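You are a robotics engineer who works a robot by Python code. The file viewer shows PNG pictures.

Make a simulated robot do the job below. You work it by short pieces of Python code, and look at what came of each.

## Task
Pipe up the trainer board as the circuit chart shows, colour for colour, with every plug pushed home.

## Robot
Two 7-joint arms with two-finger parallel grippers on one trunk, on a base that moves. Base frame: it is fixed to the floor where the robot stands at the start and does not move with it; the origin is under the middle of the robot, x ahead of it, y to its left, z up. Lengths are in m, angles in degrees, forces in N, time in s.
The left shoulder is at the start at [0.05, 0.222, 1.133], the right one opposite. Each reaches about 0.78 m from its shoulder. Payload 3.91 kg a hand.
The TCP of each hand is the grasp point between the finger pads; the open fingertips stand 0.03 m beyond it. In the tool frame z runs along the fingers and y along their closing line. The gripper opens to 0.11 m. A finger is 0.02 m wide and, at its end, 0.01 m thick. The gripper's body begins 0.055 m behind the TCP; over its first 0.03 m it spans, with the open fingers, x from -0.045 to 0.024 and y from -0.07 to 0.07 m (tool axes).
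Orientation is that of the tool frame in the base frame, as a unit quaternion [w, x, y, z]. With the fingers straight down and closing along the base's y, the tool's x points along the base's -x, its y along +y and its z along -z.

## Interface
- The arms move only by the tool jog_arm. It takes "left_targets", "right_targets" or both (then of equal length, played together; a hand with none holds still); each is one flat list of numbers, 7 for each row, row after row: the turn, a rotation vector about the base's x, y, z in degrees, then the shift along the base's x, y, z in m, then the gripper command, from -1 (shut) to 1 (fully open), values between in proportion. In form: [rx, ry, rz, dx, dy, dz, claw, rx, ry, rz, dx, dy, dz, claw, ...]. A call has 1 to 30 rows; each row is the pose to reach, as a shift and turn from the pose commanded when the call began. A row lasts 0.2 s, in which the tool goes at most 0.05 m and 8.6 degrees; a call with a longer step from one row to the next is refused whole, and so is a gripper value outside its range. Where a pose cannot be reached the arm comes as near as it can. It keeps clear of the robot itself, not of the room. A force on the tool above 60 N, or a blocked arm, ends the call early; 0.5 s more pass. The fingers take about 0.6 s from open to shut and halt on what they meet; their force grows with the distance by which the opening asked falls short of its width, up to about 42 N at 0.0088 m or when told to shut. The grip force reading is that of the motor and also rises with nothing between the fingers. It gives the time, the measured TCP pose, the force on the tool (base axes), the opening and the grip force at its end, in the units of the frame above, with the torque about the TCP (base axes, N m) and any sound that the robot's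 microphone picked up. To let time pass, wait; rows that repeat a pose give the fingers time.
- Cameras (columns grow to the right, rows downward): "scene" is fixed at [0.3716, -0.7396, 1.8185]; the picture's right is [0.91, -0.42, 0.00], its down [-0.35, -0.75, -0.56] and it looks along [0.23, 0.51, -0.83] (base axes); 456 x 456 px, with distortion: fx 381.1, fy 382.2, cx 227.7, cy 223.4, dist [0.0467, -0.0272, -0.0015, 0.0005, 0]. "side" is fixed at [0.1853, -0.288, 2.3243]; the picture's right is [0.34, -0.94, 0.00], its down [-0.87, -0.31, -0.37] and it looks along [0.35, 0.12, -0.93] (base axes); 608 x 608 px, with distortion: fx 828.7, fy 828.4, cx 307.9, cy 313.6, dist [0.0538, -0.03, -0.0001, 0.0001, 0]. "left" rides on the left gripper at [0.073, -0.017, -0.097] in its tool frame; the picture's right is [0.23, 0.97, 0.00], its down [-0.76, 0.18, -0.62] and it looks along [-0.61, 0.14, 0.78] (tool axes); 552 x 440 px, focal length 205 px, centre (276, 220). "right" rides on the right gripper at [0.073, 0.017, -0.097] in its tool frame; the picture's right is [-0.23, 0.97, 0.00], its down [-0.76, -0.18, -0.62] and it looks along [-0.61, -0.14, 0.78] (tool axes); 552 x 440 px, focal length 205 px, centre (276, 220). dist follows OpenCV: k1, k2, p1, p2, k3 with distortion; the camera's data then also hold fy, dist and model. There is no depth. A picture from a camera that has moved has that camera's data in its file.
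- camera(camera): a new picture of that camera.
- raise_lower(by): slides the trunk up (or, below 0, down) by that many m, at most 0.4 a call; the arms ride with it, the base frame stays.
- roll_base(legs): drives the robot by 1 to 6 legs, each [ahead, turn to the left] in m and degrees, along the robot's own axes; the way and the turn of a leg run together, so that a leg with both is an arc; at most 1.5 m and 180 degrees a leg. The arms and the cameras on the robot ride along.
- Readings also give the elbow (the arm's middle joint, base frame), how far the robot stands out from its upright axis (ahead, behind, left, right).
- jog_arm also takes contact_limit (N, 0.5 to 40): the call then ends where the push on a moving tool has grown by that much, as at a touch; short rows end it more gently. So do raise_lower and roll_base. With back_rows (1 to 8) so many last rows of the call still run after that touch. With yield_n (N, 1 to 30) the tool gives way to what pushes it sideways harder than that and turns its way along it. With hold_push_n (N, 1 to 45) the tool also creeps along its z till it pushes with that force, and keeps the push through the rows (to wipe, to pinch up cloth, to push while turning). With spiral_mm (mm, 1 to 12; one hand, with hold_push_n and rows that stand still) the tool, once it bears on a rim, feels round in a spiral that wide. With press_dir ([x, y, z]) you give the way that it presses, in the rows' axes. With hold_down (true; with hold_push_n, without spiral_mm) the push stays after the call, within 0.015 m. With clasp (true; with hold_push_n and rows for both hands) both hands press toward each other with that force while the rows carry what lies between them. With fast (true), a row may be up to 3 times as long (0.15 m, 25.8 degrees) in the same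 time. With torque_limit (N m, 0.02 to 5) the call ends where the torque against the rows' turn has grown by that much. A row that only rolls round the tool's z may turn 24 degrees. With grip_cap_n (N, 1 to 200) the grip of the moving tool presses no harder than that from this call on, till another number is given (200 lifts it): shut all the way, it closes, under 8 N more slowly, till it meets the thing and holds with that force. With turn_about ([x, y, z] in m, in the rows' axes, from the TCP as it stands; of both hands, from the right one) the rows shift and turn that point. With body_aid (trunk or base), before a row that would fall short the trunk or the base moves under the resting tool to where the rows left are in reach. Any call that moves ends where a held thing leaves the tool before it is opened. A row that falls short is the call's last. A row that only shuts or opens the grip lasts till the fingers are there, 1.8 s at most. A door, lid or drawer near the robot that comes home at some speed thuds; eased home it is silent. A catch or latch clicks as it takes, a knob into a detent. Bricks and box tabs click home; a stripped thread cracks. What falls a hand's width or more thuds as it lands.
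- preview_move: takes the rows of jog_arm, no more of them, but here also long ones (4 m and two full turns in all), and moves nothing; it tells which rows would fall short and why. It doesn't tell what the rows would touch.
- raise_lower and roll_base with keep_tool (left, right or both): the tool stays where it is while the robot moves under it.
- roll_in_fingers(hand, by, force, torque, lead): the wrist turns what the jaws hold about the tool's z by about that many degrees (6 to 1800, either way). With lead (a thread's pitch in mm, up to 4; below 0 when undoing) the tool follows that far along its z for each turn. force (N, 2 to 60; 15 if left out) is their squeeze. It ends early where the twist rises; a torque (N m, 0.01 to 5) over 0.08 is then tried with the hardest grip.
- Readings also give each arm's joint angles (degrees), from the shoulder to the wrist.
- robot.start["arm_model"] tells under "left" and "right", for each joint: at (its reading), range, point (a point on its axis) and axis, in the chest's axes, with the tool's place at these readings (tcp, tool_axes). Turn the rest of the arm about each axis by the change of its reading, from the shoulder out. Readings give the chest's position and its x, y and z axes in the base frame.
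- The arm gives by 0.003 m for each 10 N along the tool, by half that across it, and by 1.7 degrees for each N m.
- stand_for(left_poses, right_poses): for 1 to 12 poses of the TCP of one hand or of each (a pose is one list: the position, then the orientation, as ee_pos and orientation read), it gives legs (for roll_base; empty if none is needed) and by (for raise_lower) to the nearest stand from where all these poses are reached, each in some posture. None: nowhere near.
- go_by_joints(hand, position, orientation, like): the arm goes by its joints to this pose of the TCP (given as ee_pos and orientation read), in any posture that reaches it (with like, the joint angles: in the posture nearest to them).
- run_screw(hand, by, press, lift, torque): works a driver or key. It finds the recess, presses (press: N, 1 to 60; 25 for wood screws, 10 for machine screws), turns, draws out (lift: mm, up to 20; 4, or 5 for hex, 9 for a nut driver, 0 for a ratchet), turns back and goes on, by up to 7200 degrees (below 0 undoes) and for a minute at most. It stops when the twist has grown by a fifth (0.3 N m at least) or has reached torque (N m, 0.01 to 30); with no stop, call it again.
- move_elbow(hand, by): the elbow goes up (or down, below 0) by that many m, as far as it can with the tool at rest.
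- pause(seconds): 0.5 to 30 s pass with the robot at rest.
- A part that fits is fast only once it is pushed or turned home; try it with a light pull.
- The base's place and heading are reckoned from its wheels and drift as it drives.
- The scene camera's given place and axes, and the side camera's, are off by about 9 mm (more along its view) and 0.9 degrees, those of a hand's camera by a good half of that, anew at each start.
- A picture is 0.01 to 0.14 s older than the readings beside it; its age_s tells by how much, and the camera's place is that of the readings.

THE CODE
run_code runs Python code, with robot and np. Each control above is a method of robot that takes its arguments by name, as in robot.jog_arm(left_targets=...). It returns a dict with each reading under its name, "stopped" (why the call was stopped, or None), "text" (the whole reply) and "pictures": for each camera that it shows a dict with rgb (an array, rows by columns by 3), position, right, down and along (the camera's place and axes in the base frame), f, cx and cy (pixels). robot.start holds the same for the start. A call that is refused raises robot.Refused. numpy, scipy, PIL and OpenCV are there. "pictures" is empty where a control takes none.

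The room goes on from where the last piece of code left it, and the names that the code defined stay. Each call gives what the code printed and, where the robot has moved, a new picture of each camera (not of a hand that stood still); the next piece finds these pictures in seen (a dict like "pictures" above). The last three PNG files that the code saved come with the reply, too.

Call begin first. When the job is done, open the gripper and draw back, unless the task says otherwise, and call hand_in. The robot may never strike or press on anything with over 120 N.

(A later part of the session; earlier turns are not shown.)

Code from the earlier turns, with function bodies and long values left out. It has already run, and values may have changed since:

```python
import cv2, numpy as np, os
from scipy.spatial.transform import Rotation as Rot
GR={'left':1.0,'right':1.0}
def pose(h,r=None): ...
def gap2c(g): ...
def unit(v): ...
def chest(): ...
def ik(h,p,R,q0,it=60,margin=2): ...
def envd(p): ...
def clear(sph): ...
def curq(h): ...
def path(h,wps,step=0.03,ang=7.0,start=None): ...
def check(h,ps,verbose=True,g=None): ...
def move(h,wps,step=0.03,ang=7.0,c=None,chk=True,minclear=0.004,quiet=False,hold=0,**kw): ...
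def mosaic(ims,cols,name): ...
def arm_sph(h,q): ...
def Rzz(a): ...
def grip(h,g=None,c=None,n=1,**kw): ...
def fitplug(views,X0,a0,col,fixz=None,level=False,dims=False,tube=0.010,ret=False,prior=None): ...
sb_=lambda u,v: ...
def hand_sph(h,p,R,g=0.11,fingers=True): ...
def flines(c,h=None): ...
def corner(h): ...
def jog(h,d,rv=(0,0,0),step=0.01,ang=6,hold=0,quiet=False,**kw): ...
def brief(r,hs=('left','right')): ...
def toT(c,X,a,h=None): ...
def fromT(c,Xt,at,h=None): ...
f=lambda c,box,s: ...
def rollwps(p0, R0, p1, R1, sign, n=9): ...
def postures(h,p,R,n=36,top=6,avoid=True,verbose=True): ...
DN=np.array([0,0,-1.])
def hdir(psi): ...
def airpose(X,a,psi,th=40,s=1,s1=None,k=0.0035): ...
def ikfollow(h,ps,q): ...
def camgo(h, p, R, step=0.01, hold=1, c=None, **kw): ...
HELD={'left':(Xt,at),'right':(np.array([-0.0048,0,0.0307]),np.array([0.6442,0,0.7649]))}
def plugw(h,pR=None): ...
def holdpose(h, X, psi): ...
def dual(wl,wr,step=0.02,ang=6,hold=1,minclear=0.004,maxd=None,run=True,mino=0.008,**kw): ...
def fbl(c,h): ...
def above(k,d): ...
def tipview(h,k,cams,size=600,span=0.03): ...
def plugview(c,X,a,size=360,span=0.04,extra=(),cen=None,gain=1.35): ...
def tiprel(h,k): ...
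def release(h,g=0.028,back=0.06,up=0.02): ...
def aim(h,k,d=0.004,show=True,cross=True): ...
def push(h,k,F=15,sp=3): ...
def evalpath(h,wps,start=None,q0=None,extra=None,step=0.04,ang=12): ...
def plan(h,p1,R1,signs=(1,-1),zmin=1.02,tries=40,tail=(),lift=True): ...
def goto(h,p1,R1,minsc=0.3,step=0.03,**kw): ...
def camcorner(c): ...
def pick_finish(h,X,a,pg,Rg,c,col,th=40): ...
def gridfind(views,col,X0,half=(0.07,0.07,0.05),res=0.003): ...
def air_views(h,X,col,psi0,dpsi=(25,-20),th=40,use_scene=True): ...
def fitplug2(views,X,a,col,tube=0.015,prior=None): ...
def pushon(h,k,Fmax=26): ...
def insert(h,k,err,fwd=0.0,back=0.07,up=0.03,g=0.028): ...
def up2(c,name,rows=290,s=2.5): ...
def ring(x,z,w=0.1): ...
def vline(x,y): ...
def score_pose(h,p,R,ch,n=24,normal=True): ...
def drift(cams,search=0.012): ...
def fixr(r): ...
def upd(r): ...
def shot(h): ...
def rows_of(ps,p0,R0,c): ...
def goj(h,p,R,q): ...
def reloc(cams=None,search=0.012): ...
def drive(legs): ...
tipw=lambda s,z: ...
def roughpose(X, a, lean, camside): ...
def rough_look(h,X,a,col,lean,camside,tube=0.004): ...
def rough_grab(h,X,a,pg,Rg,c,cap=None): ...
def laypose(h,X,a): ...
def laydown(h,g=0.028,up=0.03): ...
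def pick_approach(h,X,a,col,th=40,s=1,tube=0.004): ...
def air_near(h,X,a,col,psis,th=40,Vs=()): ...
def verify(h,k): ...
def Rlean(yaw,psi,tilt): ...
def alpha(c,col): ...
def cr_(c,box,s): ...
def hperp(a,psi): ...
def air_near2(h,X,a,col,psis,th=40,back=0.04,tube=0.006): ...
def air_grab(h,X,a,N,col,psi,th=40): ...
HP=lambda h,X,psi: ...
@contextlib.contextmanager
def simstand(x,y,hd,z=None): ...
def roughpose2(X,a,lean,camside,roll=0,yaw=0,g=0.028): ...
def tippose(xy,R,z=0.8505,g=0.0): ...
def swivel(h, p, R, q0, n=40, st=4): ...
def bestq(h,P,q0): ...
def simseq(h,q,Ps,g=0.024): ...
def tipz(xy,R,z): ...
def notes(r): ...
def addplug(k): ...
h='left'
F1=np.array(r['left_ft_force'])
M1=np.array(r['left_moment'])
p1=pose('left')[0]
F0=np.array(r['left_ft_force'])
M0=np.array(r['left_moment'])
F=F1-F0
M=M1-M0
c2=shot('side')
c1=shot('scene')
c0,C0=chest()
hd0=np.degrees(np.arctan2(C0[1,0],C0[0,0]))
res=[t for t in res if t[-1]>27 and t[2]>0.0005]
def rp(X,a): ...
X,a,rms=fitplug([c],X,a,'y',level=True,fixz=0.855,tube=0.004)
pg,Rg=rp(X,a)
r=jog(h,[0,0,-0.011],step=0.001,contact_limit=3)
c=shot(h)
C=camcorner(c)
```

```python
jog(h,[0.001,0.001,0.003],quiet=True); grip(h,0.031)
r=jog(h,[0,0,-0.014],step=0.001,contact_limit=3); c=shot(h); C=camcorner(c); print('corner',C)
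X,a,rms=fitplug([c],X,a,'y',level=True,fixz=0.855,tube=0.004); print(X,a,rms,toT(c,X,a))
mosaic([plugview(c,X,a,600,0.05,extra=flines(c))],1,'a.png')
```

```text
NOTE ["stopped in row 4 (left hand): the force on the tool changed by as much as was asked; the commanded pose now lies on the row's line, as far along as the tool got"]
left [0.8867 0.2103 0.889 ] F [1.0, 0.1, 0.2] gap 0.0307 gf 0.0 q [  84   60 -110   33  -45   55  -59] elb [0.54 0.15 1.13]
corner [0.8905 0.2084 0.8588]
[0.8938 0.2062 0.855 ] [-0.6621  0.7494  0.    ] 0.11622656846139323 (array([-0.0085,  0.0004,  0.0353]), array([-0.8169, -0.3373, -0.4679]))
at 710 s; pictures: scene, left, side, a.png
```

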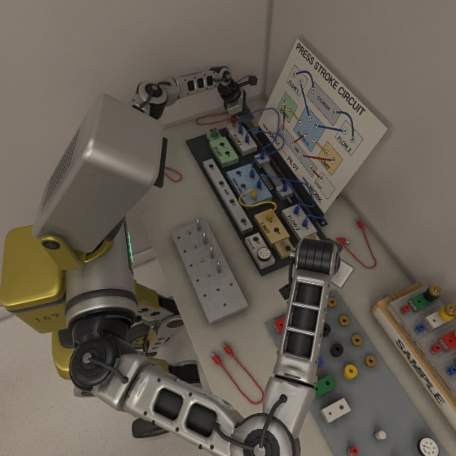

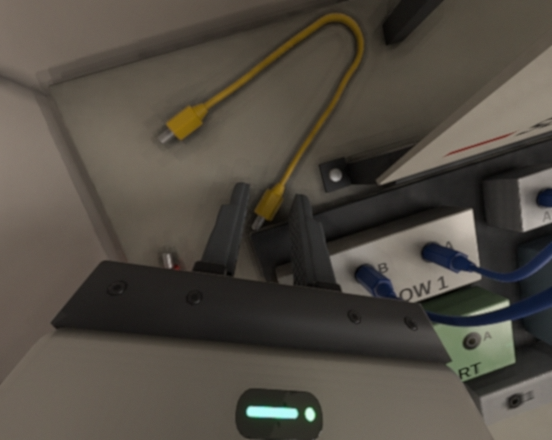

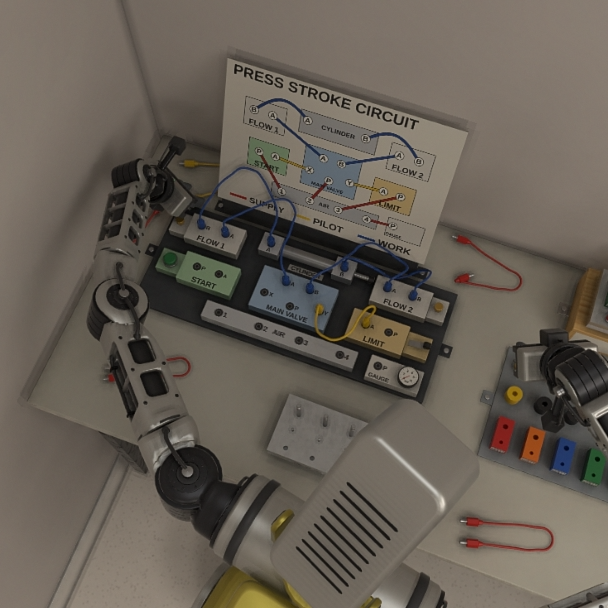

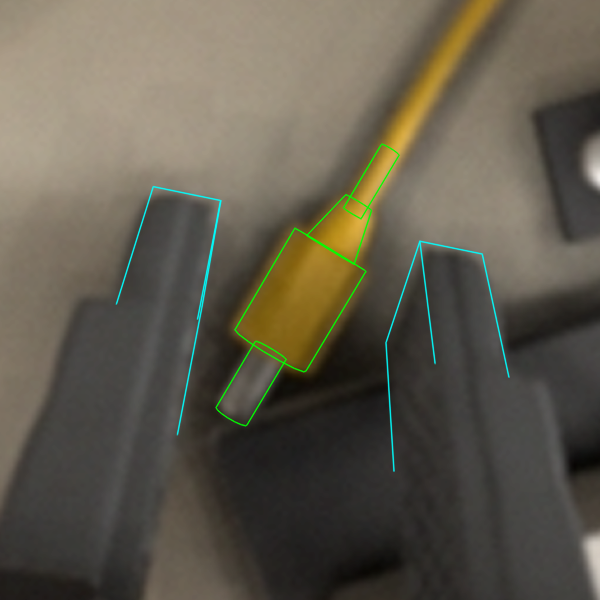

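```python
zt=pose(h)[1][:,2]
jog(h,[0.0015,0,0.0005],quiet=True); grip(h,0.027)
r=jog(h,zt*0.013,step=0.001,contact_limit=3); c=shot(h); C=camcorner(c); print('corner',C)
X,a,rms=fitplug([c],X,a,'y',level=True,fixz=0.855,tube=0.004); print(X,a,rms,toT(c,X,a),(C-X)@a)
mosaic([plugview(c,X,a,600,0.05,extra=flines(c))],1,'a.png')
```

```text
NOTE ["stopped in row 13 (left hand): the force on the tool changed by as much as was asked; the commanded pose now lies on the row's line, as far along as the tool got"]
left [0.8919 0.2074 0.8811] F [-0.9, 0.9, 0.9] gap 0.027 gf 0.4 q [  82   58 -108   28  -43   55  -61] elb [0.55 0.14 1.11]
corner [0.8987 0.206  0.8505]
[0.896  0.2067 0.855 ] [-0.6585  0.7526  0.    ] 0.11668565274674712 (array([-0.0101,  0.0006,  0.0247]), array([-0.8156, -0.3417, -0.467 ])) -0.002379544652044855
at 715 s; pictures: scene, left, side, a.png
```

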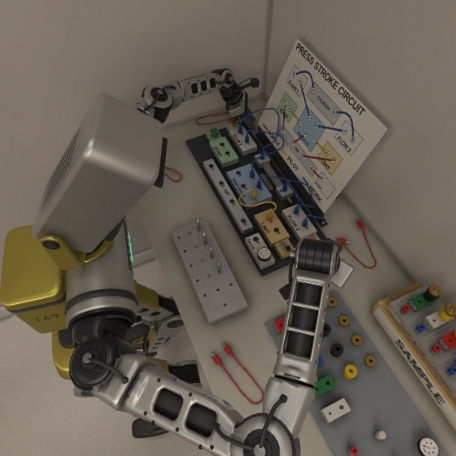

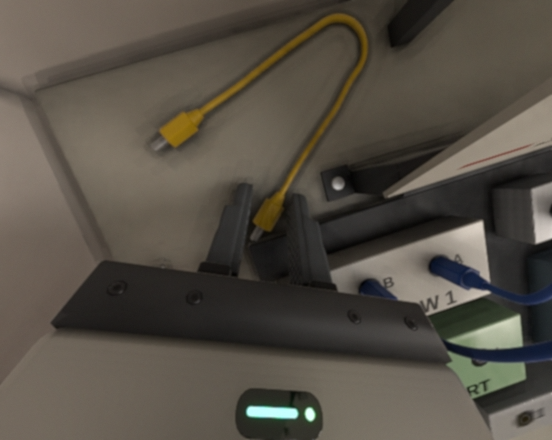

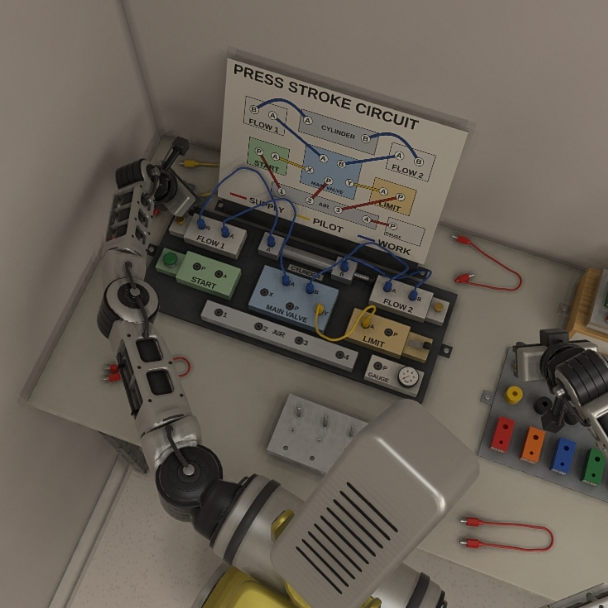

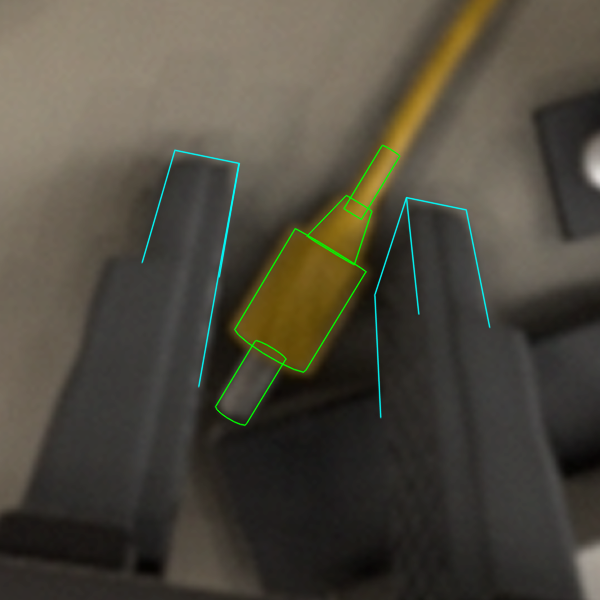

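```python
Xt,at=toT(c,X,Rzz(20)@a); Xt[1]=0; at[1]=0
jog(h,-zt*0.001,quiet=True)
grip(h,0.018); r=grip(h,c=-1); brief(r,[h]); HELD[h]=(Xt+[0,0,0.001],unit(at))
r=jog(h,-zt*0.012+[0,0,0.002],quiet=True); r=jog(h,[0,0.003,0.02],hold=1); c=shot(h)
mosaic([plugview(c,*fromT(c,*HELD[h]),600,0.05,extra=flines(c))],1,'a.png')
```

```text
left [0.8946 0.2087 0.8824] F [7.0, 2.5, 1.0] gap 0.0143 gf 42.0 q [  81   56 -108   26  -42   57  -62] elb [0.55 0.13 1.11]
left [0.885  0.2151 0.9137] F [0.4, 0.7, -0.2] gap 0.0117 gf 41.7 q [  87   61 -109   32  -47   58  -58] elb [0.54 0.15 1.13]
at 718 s; pictures: scene, left, side, a.png
```

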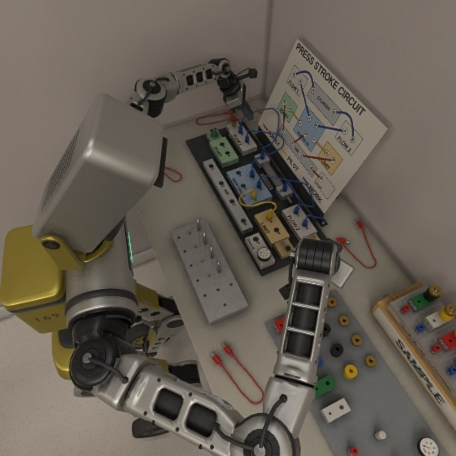

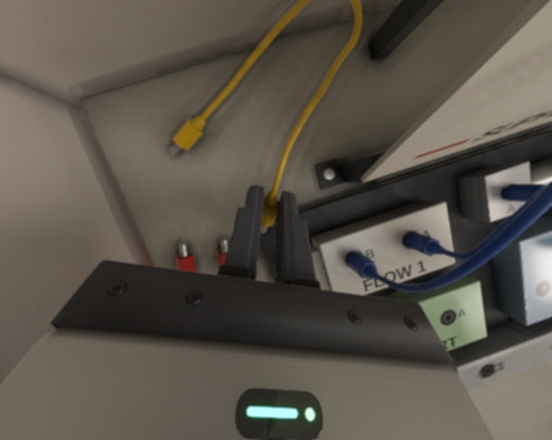

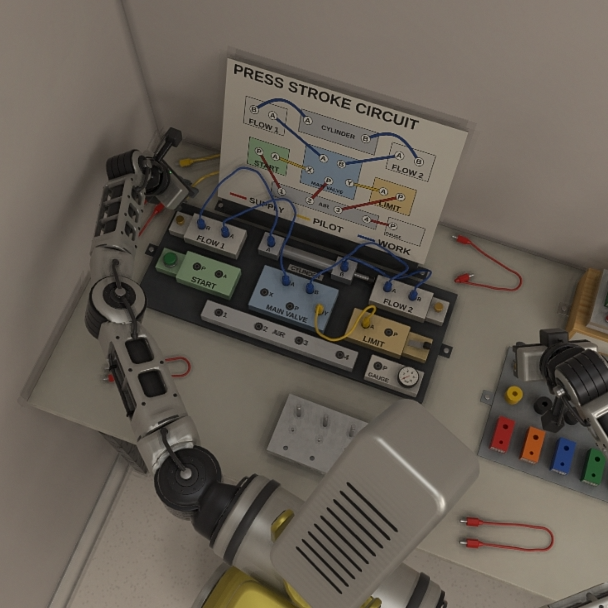

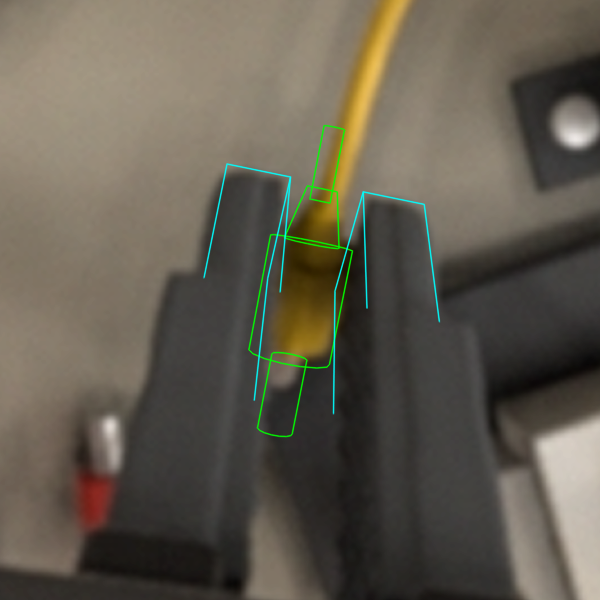

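```python
r=upd(robot.pause(seconds=1.5)); brief(r,[h]); c0_=shot(h)
p,R=pose(h)
r=move(h,[(np.array([0.875,0.235,0.945]),Rlean(175,-3,30))],step=0.01,ang=4,hold=2)
c=shot(h)
Xw,aw=fromT(c,HELD[h][0],unit(np.array([-0.9,0,0.2])))
Xw,aw,rms=fitplug2([c],Xw,aw,'y',tube=0.003,prior=lambda X_,a_:np.array([toT(c,X_,a_)[0][1]*3000,toT(c,X_,a_)[1][1]*30])); print(toT(c,Xw,aw),rms)
mosaic([plugview(c0_,*fromT(c0_,*HELD[h]),500,0.04,extra=flines(c0_)),plugview(c,Xw,aw,500,0.04,extra=flines(c))],2,'a.png')
```

```text
left [0.8854 0.2148 0.9137] F [-1.1, 0.0, -0.6] gap 0.0117 gf 42.1 q [  87   61 -109   32  -47   58  -58] elb [0.54 0.15 1.13]
check left ikerr 0.0000 hand 0.008 lwall arm 0.022 lwall other 0.391 q [ 103.   70. -121.   53.  -68.   49.  -17.]
NOTE ['stops so far: 2']
left [0.8773 0.2348 0.9453] F [0.7, 0.6, -0.3] gap 0.0117 gf 42.1 q [ 102   70 -119   53  -68   49  -16] elb [0.51 0.18 1.16]
(array([-0.0104,  0.    ,  0.0278]), array([-0.9625,  0.0162,  0.2707])) 0.0909015112814078
at 722 s; pictures: scene, left, side, a.png
```

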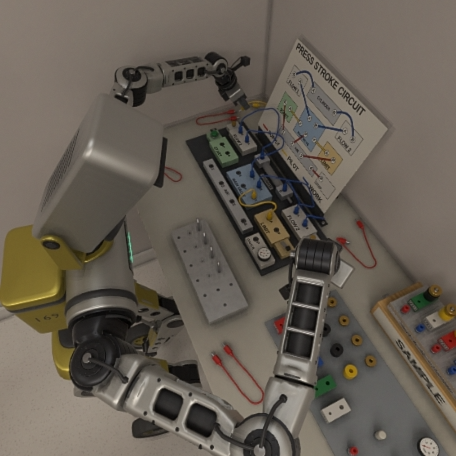

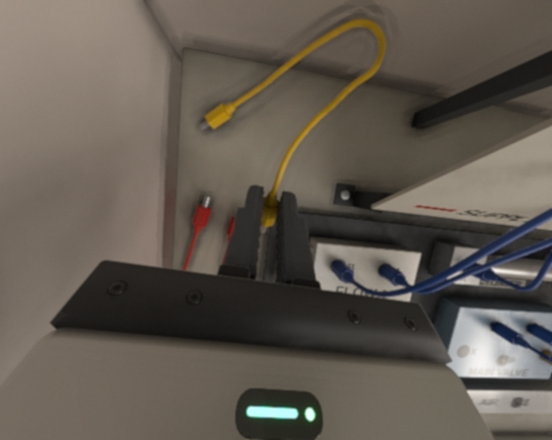

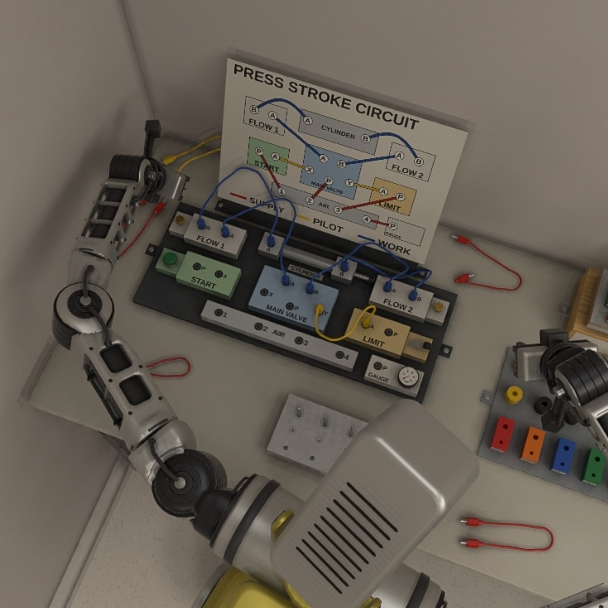

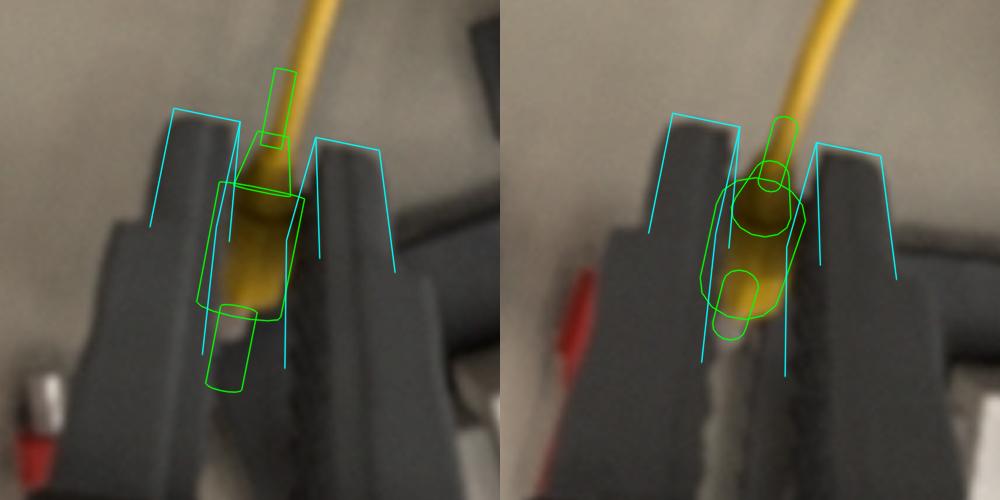

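```python
Xt,at=toT(c,Xw,aw); Xt[1]=0; at[1]=0; HELD[h]=(Xt,unit(at))
W=[(np.array([0.86,0.228,1.05]),Rlean(178,0,28)),(np.array([0.85,0.222,1.15]),Rlean(180,0,32)),(np.array([0.83,0.21,1.24]),Rlean(180,0,38))]
print(simseq('left',curq('left'),W)[0],[clear(hand_sph(h,*P,0.012)) for P in W])
r=move(h,W,step=0.012,hold=2,contact_limit=5)
```

```text
[(0.0, 0.042, 26), (0.0, 0.052, 28), (0.0, 0.06, 28)] [(0.025815067994266704, 'lwall'), (0.03299999999999999, 'lwall'), (0.045, 'lwall')]
check left ikerr 0.0001 hand 0.016 lwall arm 0.040 lwall other 0.394 q [ 142.   69. -113.   60.  -88.   83.   -1.]
NOTE ['stops so far: 2']
left [0.8277 0.2106 1.2416] F [0.5, 0.1, 0.3] gap 0.0117 gf 41.7 q [ 144   70 -115   61  -88   83    0] elb [0.46 0.19 1.24]
at 736 s; pictures: scene, left, side
```

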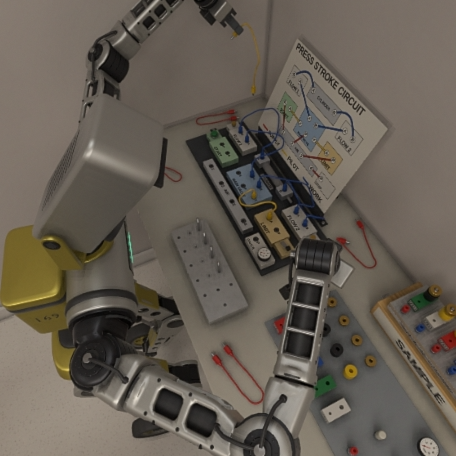

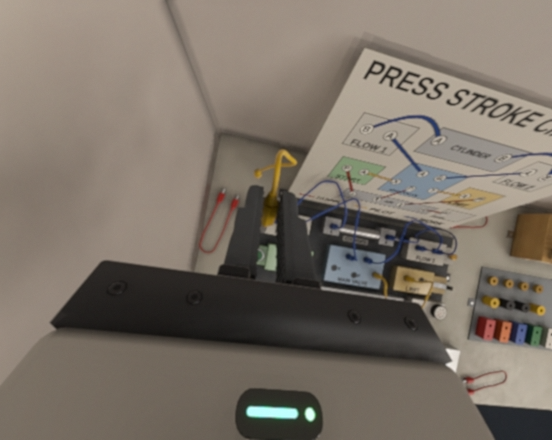

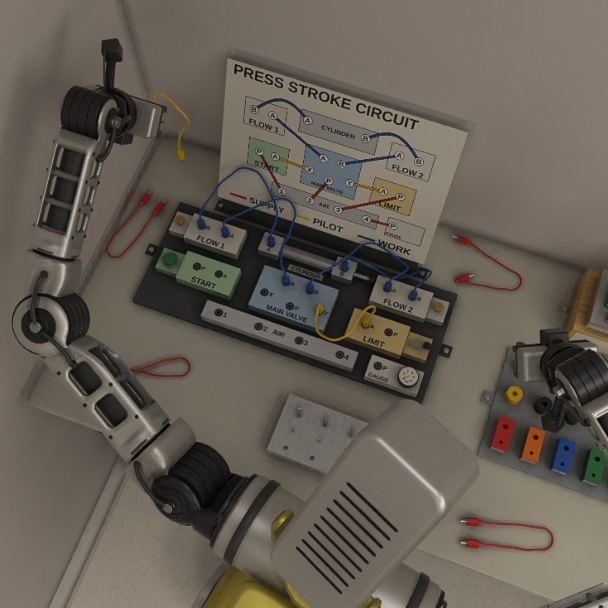

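```python
W=[(np.array([0.80,0.18,1.31]),Rlean(180,0,42)),(np.array([0.75,0.06,1.33]),Rlean(175,-5,40)),(np.array([0.73,-0.14,1.33]),Rlean(165,-15,38))]
print(simseq('left',curq('left'),W)[0])
r=move(h,W,step=0.02,hold=1)
r=drive([[-0.06,0]])
```

```text
[(0.0, 0.064, 18), (0.0, 0.067, 14), (0.0, 0.079, 15)]
check left ikerr 0.0000 hand 0.052 lwall arm 0.064 lwall other 0.276 q [ 150.   45. -106.   91.  -73.   89.   41.]
NOTE ['stops so far: 2']
left [ 0.732  -0.1394  1.3274] F [-0.6, 0.0, -0.7] gap 0.0117 gf 41.9 q [ 149   45 -104   91  -74   89   42] elb [0.49 0.1  1.34]
[0.1798, -0.2598, -10.8] [0.54, 0.293, 0.488, 0.47] [ 0.1802 -0.2575  1.1501]
at 742 s; pictures: scene, right, left, side
```

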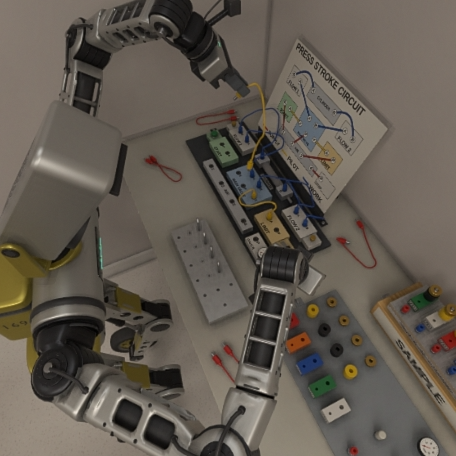

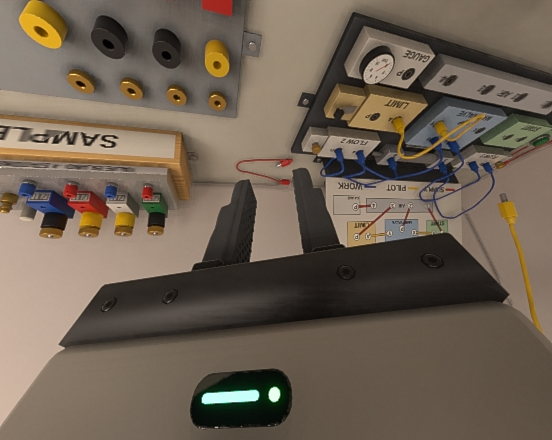

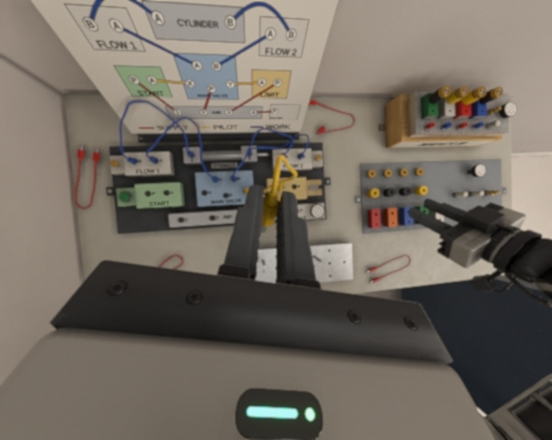

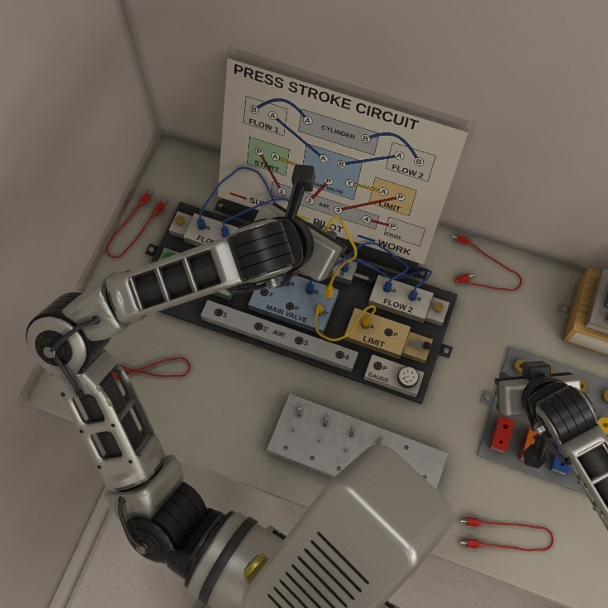

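```python
c0,C0=chest()
GH=(np.array([0.0036,0,0.0266]),unit(np.array([0.647,0,0.763])))
def hp0(X,psi):
    Xt,at=GH; zt=np.array([0,0,1.]); ht=unit(zt-at*(zt@at))
    A=np.stack([at,ht,np.cross(at,ht)],1); B=np.stack([DN,hdir(psi),np.cross(DN,hdir(psi))],1); R=B@A.T
    return np.array(X,float)-R@Xt,R
qL=np.array([113,39,-124,110,-121,45,-107.]); qR=np.array([97,29,-96,98,-115,62,-124.])
for hd in(5,15,22):
    with simstand(c0[0],c0[1],hd):
        print('hd',hd,clear(arm_sph('left',curq('left'))))
        for hh,k,psi,q in(('left','SA',0,qL),('left','SA',15,qL),('left','SP',0,qL),('right','MX',15,qR),('right','MX',25,qR),('right','A1',25,qR),('right','MP',15,qR),('left','A2',-10,qL)):
            o,q=simseq(hh,q,[hp0(above(k,0.08),psi),hp0(above(k,-0.012),psi)]); print('  ',hh,k,psi,o[1],np.round(q).astype(int))
```

```text
hd 5 (0.07722197894258744, 'lwall')
   left SA 0 (0.0, 0.04, 15) [ 107   51 -131   95 -120   33 -119]
   left SA 15 (0.0, 0.054, 16) [ 106   47 -130   96 -127   45  -98]
   left SP 0 (0.0, 0.029, 13) [ 108   55 -133   91 -112   29 -131]
   right MX 15 (0.096, 0.091, 6) [  85  -17 -107   48 -122   64 -103]
   right MX 25 (0.0, 0.095, 2) [  84  -21 -102   45 -122   54 -119]
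   right A1 25 (0.055, 0.099, 5) [  87  -18 -103   63 -125   57 -106]
   right MP 15 (0.0, 0.09, 11) [  86  -12 -103   63 -128   64 -101]
   left A2 -10 (0.0, 0.042, 17) [ 107   51 -129  117 -137   42 -104]
hd 15 (0.06060291594945284, 'lwall')
   left SA 0 (0.0, 0.062, 19) [ 103   35 -128   84 -111   30 -127]
   left SA 15 (0.0, 0.076, 20) [ 102   31 -126   85 -121   41 -103]
   left SP 0 (0.0, 0.049, 18) [ 103   38 -128   80 -101   27 -140]
   right MX 15 (0.0, 0.101, 13) [  86   -9 -103   57 -127   65 -100]
   right MX 25 (0.0, 0.102, 18) [  86   -5 -102   63 -127   60 -108]
   right A1 25 (0.0, 0.103, 5) [  86  -18 -103   56 -127   64 -102]
   right MP 15 (0.0, 0.093, 25) [  88    3 -104   76 -131   69  -93]
   left A2 -10 (0.0, 0.061, 21) [ 104   36 -125  108 -131   38 -108]
hd 22 (0.05707170804329127, 'lwall')
   left SA 0 (0.0, 0.079, 22) [ 100   24 -125   75 -102   29 -136]
   left SA 15 (0.0, 0.095, 22) [ 100   20 -124   76 -115   39 -110]
   left SP 0 (0.0, 0.066, 17) [  98   27 -124   70  -92   27 -150]
   right MX 15 (0.0, 0.105, 24) [  87    1 -103   68 -129   69  -94]
   right MX 25 (0.0, 0.105, 29) [  87    6 -103   73 -130   63 -102]
   right A1 25 (0.0, 0.105, 15) [  87   -8 -104   66 -129   68  -96]
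   right MP 15 (0.0, 0.093, 31) [  88   13 -104   85 -132   72  -88]
   left A2 -10 (0.0, 0.076, 24) [ 103   26 -123  100 -126   35 -113]
at 742 s; pictures: none, as the robot has not moved
```

```python
r=drive([[0,33]]); print(chest(),clear(arm_sph('left',curq('left'))),pose('left')[0],pose('right')[0])
reloc()
W=[(np.array([0.66,0.04,1.33]),Rlean(185,5,38))]
r=move('left',W,step=0.015,hold=1); r=upd(robot.pause(seconds=1.5))
cs=[shot('scene'),shot('side'),shot('right')]
X,sc=gridfind(cs,'y',np.array([0.73,0.04,1.05])); print(X,sc)
```

```text
[0.1775, -0.2618, 22.2] [0.541, 0.293, 0.488, 0.47] [ 0.1801 -0.2574  1.15  ]
(array([ 0.1801, -0.2574,  1.15  ]), array([[ 0.9299, -0.3679, -0.0001],
       [ 0.3679,  0.9299,  0.0001],
       [ 0.    , -0.0002,  1.    ]])) (0.05667158574604721, 'lwall') [0.5206 0.1205 1.3274] [ 0.6937 -0.176   1.0994]
drift n 7 shift mm [-3.3424  1.8688] turn 0.64 res [1.2 0.2 0.4 0.3 0.3 0.3 0.6]
check left ikerr 0.0000 hand 0.154 lwall arm 0.065 lwall other 0.183 q [ 135.   20. -101.   61.  -71.   80.   26.]
NOTE ['stops so far: 2']
left [0.6596 0.0404 1.3301] F [0.2, 0.1, -0.9] gap 0.0117 gf 41.7 q [134  20 -99  61 -72  81  26] elb [0.3  0.12 1.35]
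[0.72  0.066 1.078] 0.5922705252939585
at 753 s; pictures: scene, right, left, side
```

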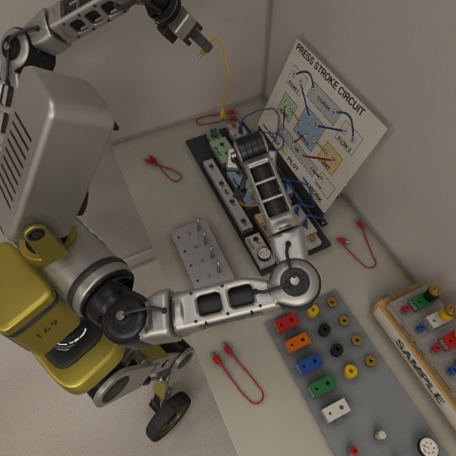

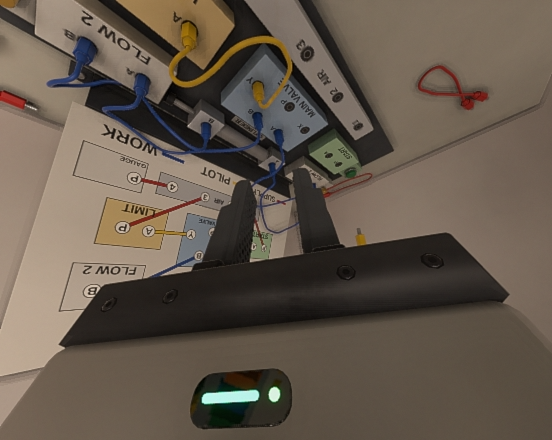

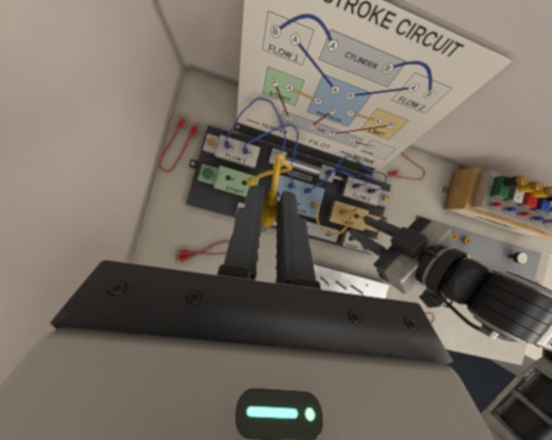

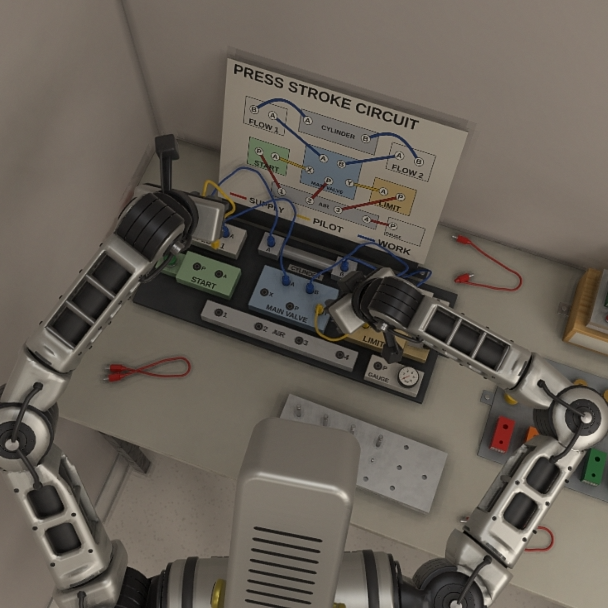

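```python
_mv=move
jog('left',[0,-0.08,0],step=0.012,hold=1,quiet=True); r=upd(robot.pause(seconds=1.0))
GR['right']=gap2c(0.045)
X,a,Vs=air_views('right',X+[0,-0.08,0],'y',40,dpsi=(-22,))
```

```text
plan right 0.98 {'q': array([ 108,   25,  -89,  108, -109,   77, -111]), 'hand': 0.159, 'arm': 0.239, 'other': 0.073, 'body': 0.172, 'jm': 23, 'sg': 1}
NOTE ['stops so far: 2']
NOTE ['stops so far: 2']
NOTE ['stops so far: 2']
right [ 0.632  -0.089   1.1098] F [0.5, 0.8, 0.1] gap 0.0453 gf 0.1 q [ 107   25  -89  108 -110   77 -111] elb [ 0.6  -0.45  1.23]
NOTE ['stops so far: 2']
grid [ 0.731 -0.021  1.079] 0.7079229437147837
[ 0.728  -0.0231  1.0799] [ 0.0386  0.0654 -0.9971] 0.18012386044115128
at 763 s; pictures: scene, right, left, side, a.png
```

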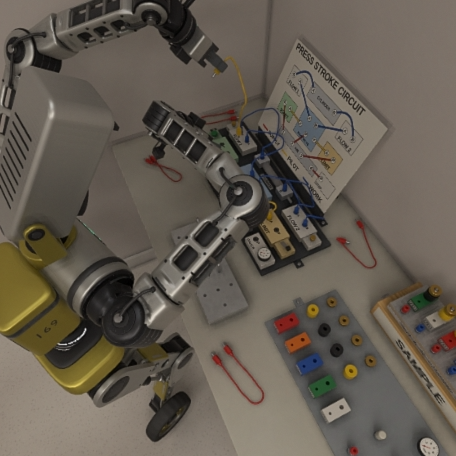

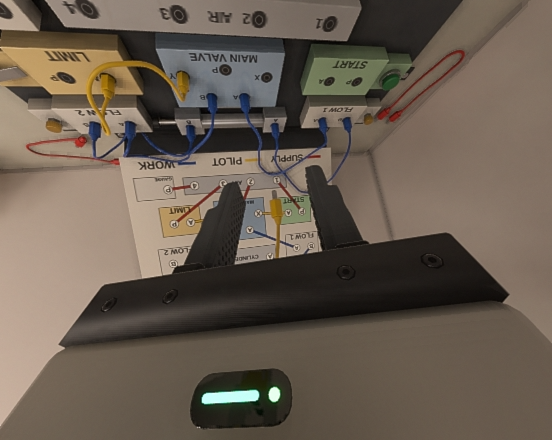

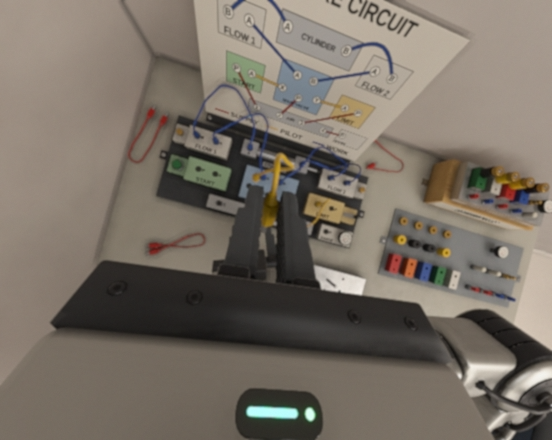

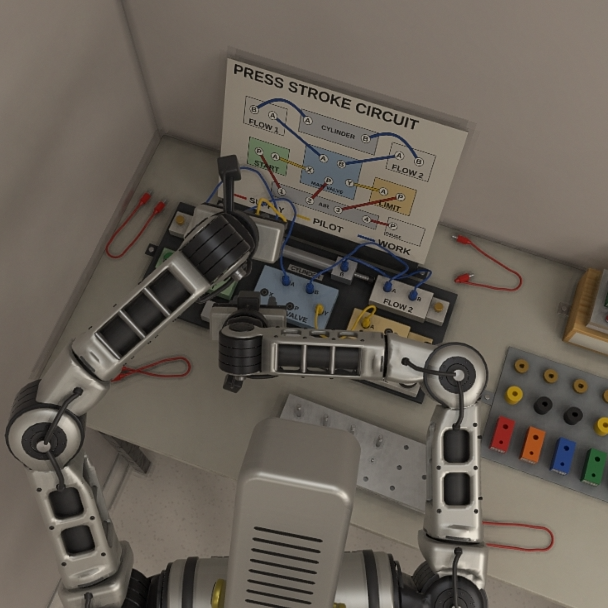

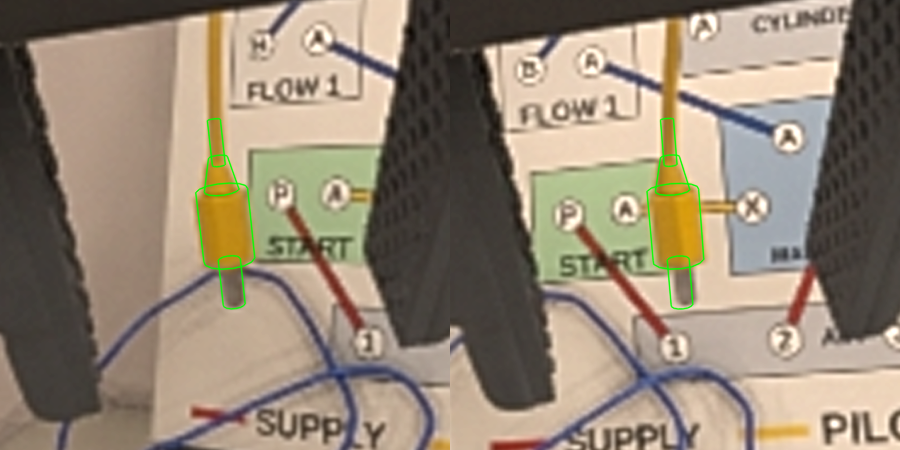

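```python
def move(h,wps,step=0.03,ang=7.0,c=None,chk=True,minclear=0.004,quiet=False,hold=0,**kw):
    if c is not None: GR[h]=c
    ps=path(h,wps,step,ang)
    if chk:
        we,wh,wa,wo,q=check(h,ps,verbose=not quiet)
        if we>0.003 or wh[0]<minclear or wa[0]<0.015 or wo<0.005: raise RuntimeError('check failed %s %s %s %s'%(we,wh,wa,wo))
    ps=ps+[ps[-1]]*hold
    while ps:
        n=min(len(ps),20 if len(ps)>30 else 30)
        p0,R0=pose(h); tot=0;Rp=R0
        for i in range(n):
            tot+=np.degrees(np.linalg.norm(Rot.from_matrix(ps[i][1]@Rp.T).as_rotvec()));Rp=ps[i][1]
            if tot>170: n=i;break
        r=upd(robot.jog_arm(**{h+'_targets':rows_of(ps[:n],p0,R0,GR[h])},**kw)); ps=ps[n:]; notes(r)
        if r.get('stopped'): print('STOPPED:',r['stopped']); break
    if not quiet: brief(r,[h])
    return r
X,a,N=air_near('right',X,a,'y',(10,58))
air_grab('right',X,a,N,'y',35)
```

```text
[ 0.7338 -0.0199  1.0763] [-0.0007  0.0329 -0.9995] 0.13789052722229295
[ 0.7335 -0.0201  1.0764] [-0.0006  0.0372 -0.9993] 0.1112657629665401
off [ 1.2762 -0.8587  0.6075] [ 0.734  -0.0203  1.0767] [ 0.0131  0.0336 -0.9993] 0.13145310961112908
held [0.0027 0.0006 0.0264] [0.6367 0.0006 0.7711] 0.099 corner s 0.0074
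right [ 0.7214 -0.0288  1.0988] F [-0.9, 0.9, 0.0] gap 0.0131 gf 42.0 q [ 103   15  -91   81 -111   69 -121] elb [ 0.6  -0.39  1.21]
at 769 s; pictures: scene, right, side, a.png, b.png
```

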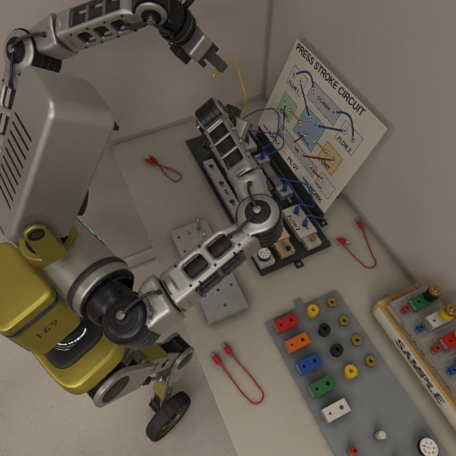

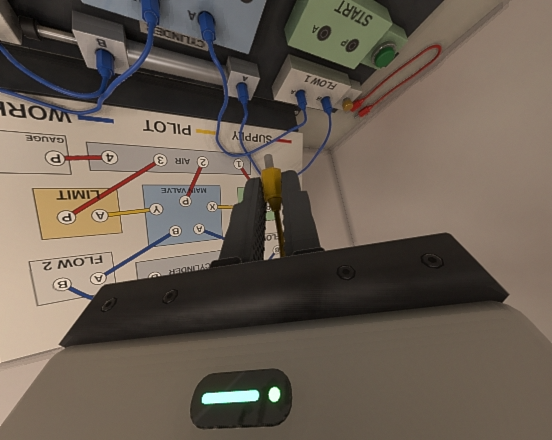

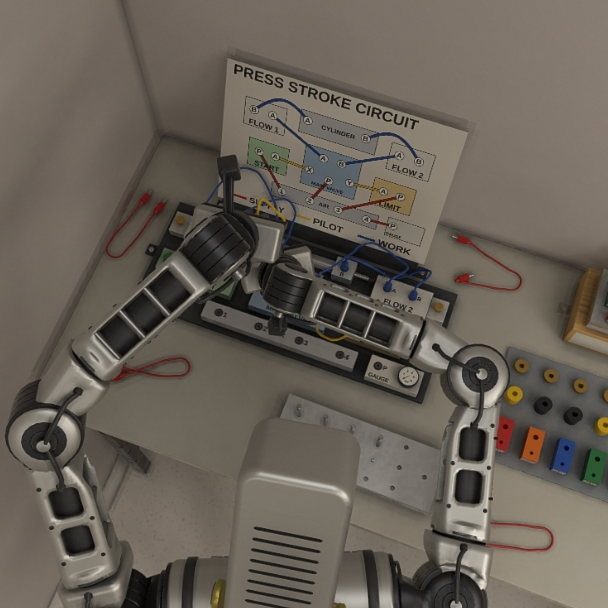

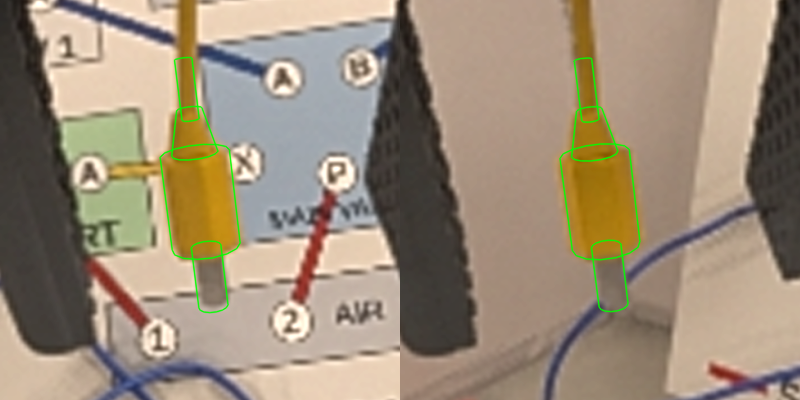

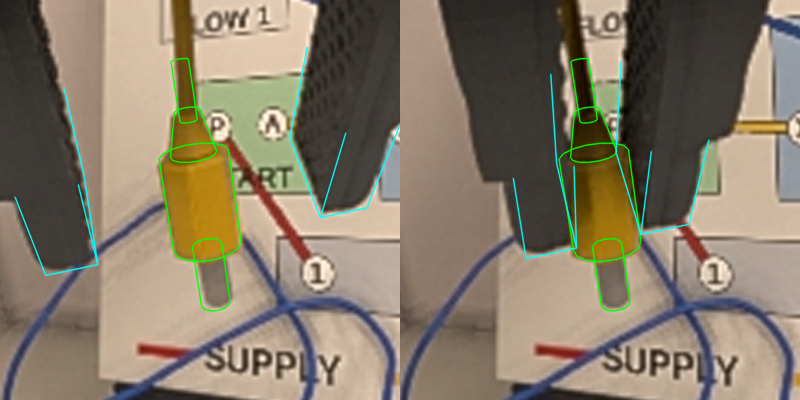

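```python
def LP(X,R,h='left'): return np.array(X,float)-R@HELD[h][0],R
Rl=Rlean(175,-5,38)
WL=[LP((0.69,0.04,1.29),Rl),LP((0.70,0.10,1.21),Rl),LP((0.71,0.09,1.15),Rl),LP((0.735,0.05,1.12),Rl)]
WR=[HP('right',(0.745,-0.07,1.12),35),HP('right',(0.75,-0.085,1.19),35),HP('right',(0.74,-0.07,1.26),35),HP('right',(0.725,-0.04,1.305),35)]
dual(WL,WR,run=False); print(np.linalg.norm(plugw('left')[0]-plugw('right')[0]))
```

```text
dual ikerr 0.0002 hand 0.146 left lwall arm 0.077 left lwall between 0.050 dist [0.222 0.206] [ 116   24 -105   71  -79   58   21] [ 125    3  -81   47  -93   88 -146]
0.23416662062397514
at 769 s; pictures: none, as the robot has not moved
```

```python
r=dual(WL[:3],WR[:3],step=0.015,maxd=0.235)
r=dual(WL[3:],WR[3:],step=0.01,maxd=0.22,contact_limit=5)
```

```text
dual ikerr 0.0002 hand 0.146 left lwall arm 0.077 left lwall between 0.050 dist [0.224 0.196] [ 119   30 -103   72  -77   62   16] [ 120   13  -82   64  -95   85 -141]
left [0.7026 0.0913 1.1775] F [-0.1, -0.2, 0.2] gap 0.0117 gf 41.7 q [ 119   30 -103   71  -76   63   15] elb [0.31 0.17 1.27]
right [ 0.7275 -0.0784  1.2821] F [1.2, -0.3, -0.4] gap 0.0131 gf 42.0 q [ 120   13  -82   63  -95   86 -141] elb [ 0.56 -0.4   1.3 ]
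dual ikerr 0.0002 hand 0.163 left lwall arm 0.081 left lwall between 0.057 dist [0.206 0.206] [ 116   24 -105   71  -79   58   21] [ 125    2  -81   47  -94   88 -146]
left [0.7248 0.0508 1.1514] F [0.2, 1.2, 0.1] gap 0.0117 gf 42.0 q [ 116   24 -104   71  -79   59   21] elb [0.33 0.16 1.26]
right [ 0.7128 -0.0476  1.3265] F [-0.9, 0.0, 0.2] gap 0.0131 gf 42.4 q [ 124    3  -80   47  -94   88 -146] elb [ 0.53 -0.35  1.32]
at 776 s; pictures: scene, right, left, side
```

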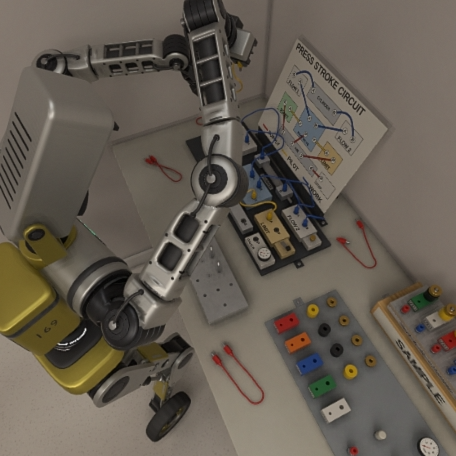

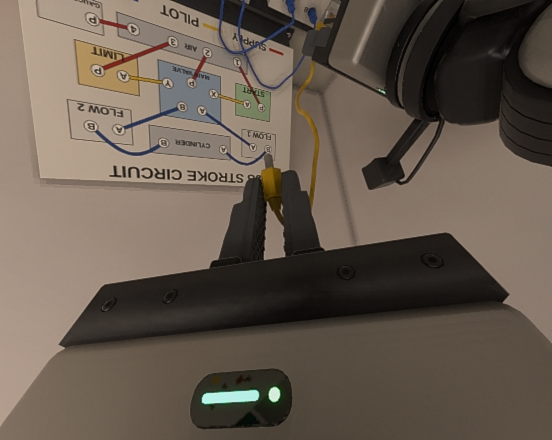

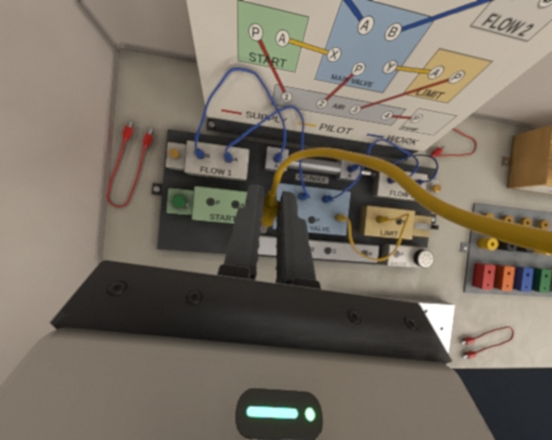

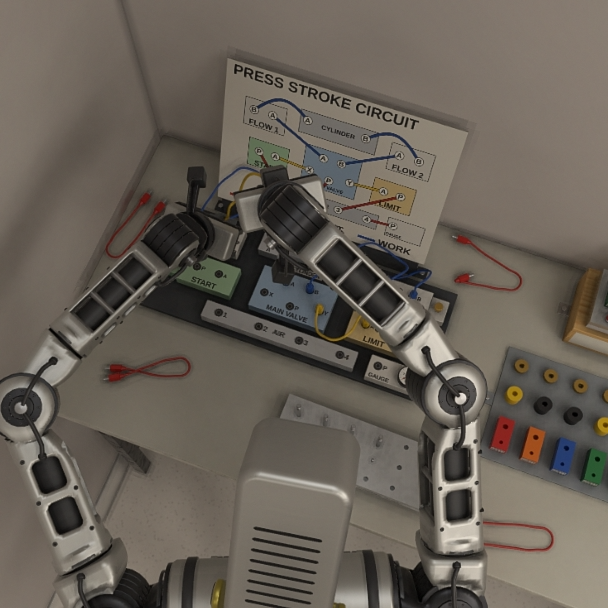

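```python
grip('left',0.04); HELD['left']=None
r=jog('left',[-0.08,0.02,0.0],step=0.02,hold=1,quiet=True); r=upd(robot.pause(seconds=2.0))
cs=[shot('scene'),shot('side'),shot('left')]
X,sc=gridfind(cs,'y',plugw('right')[0]+[0.03,0.04,-0.25]); print(X,sc)
pg,Rg=airpose(X,DN,0,40)
GR['left']=gap2c(0.045)
goto('left',pg-0.12*hdir(0)+[0,0.02,0.03],Rg,signs=(1,),lift=False)
```

```text
[0.7377 0.0072 1.1033] 0.31205444960356826
plan left 0.96 {'q': array([ 126,   41, -105,  108,  -91,   63, -132]), 'hand': 0.173, 'arm': 0.046, 'other': 0.073, 'body': 0.193, 'jm': 36, 'sg': 1}
left [0.603  0.0265 1.1545] F [0.5, 0.1, -0.3] gap 0.0448 gf 0.0 q [ 125   41 -104  108  -91   63 -132] elb [0.25 0.21 1.28]
at 786 s; pictures: scene, left, side
```

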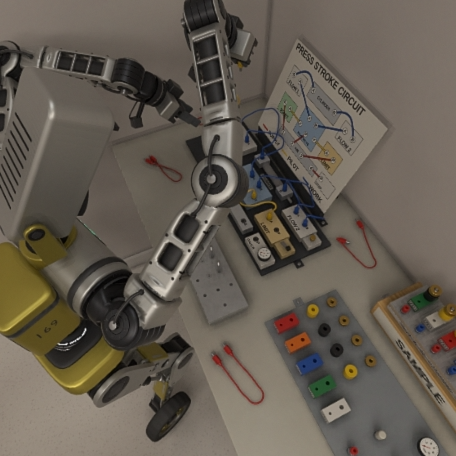

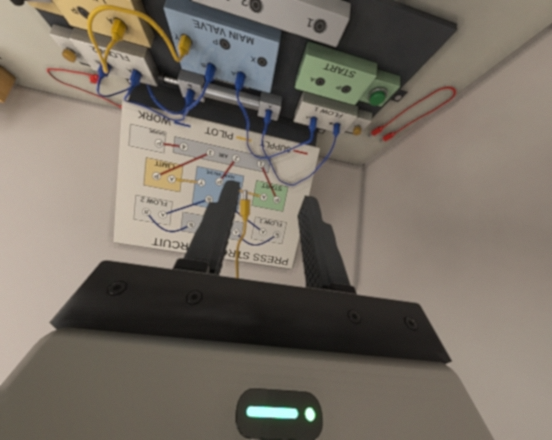

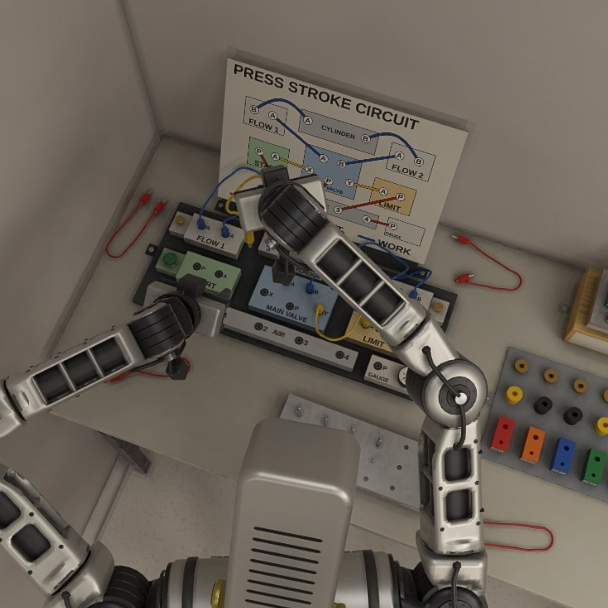

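```python
cs=[shot('side'),shot('left')]
X,sc=gridfind(cs,'y',X); print(X,sc)
X,a,Vs=air_views('left',X,'y',5,dpsi=(22,),use_scene=False)
X,a,N=air_near('left',X,a,'y',(30,-18))
```

```text
[0.7367 0.0062 1.1133] 0.66164373071393
plan left 0.99 {'q': array([ 125,   33, -105,  106,  -95,   64, -120]), 'hand': 0.227, 'arm': 0.05, 'other': 0.082, 'body': 0.182, 'jm': 36, 'sg': -1}
left [ 0.6223 -0.0037  1.1467] F [0.4, 0.4, -0.7] gap 0.0448 gf 0.1 q [ 124   33 -104  105  -94   65 -121] elb [0.29 0.18 1.29]
grid [0.7357 0.0082 1.1143] 0.6524786312446652
[0.7368 0.0077 1.1119] [-0.2365 -0.1244 -0.9636] 0.19763460745972083
[0.7362 0.0073 1.1138] [-0.3233 -0.1645 -0.9319] 0.1919756699645593
[0.7361 0.0072 1.1137] [-0.323  -0.1604 -0.9327] 0.15169391066333526
at 795 s; pictures: scene, left, side, a.png
```

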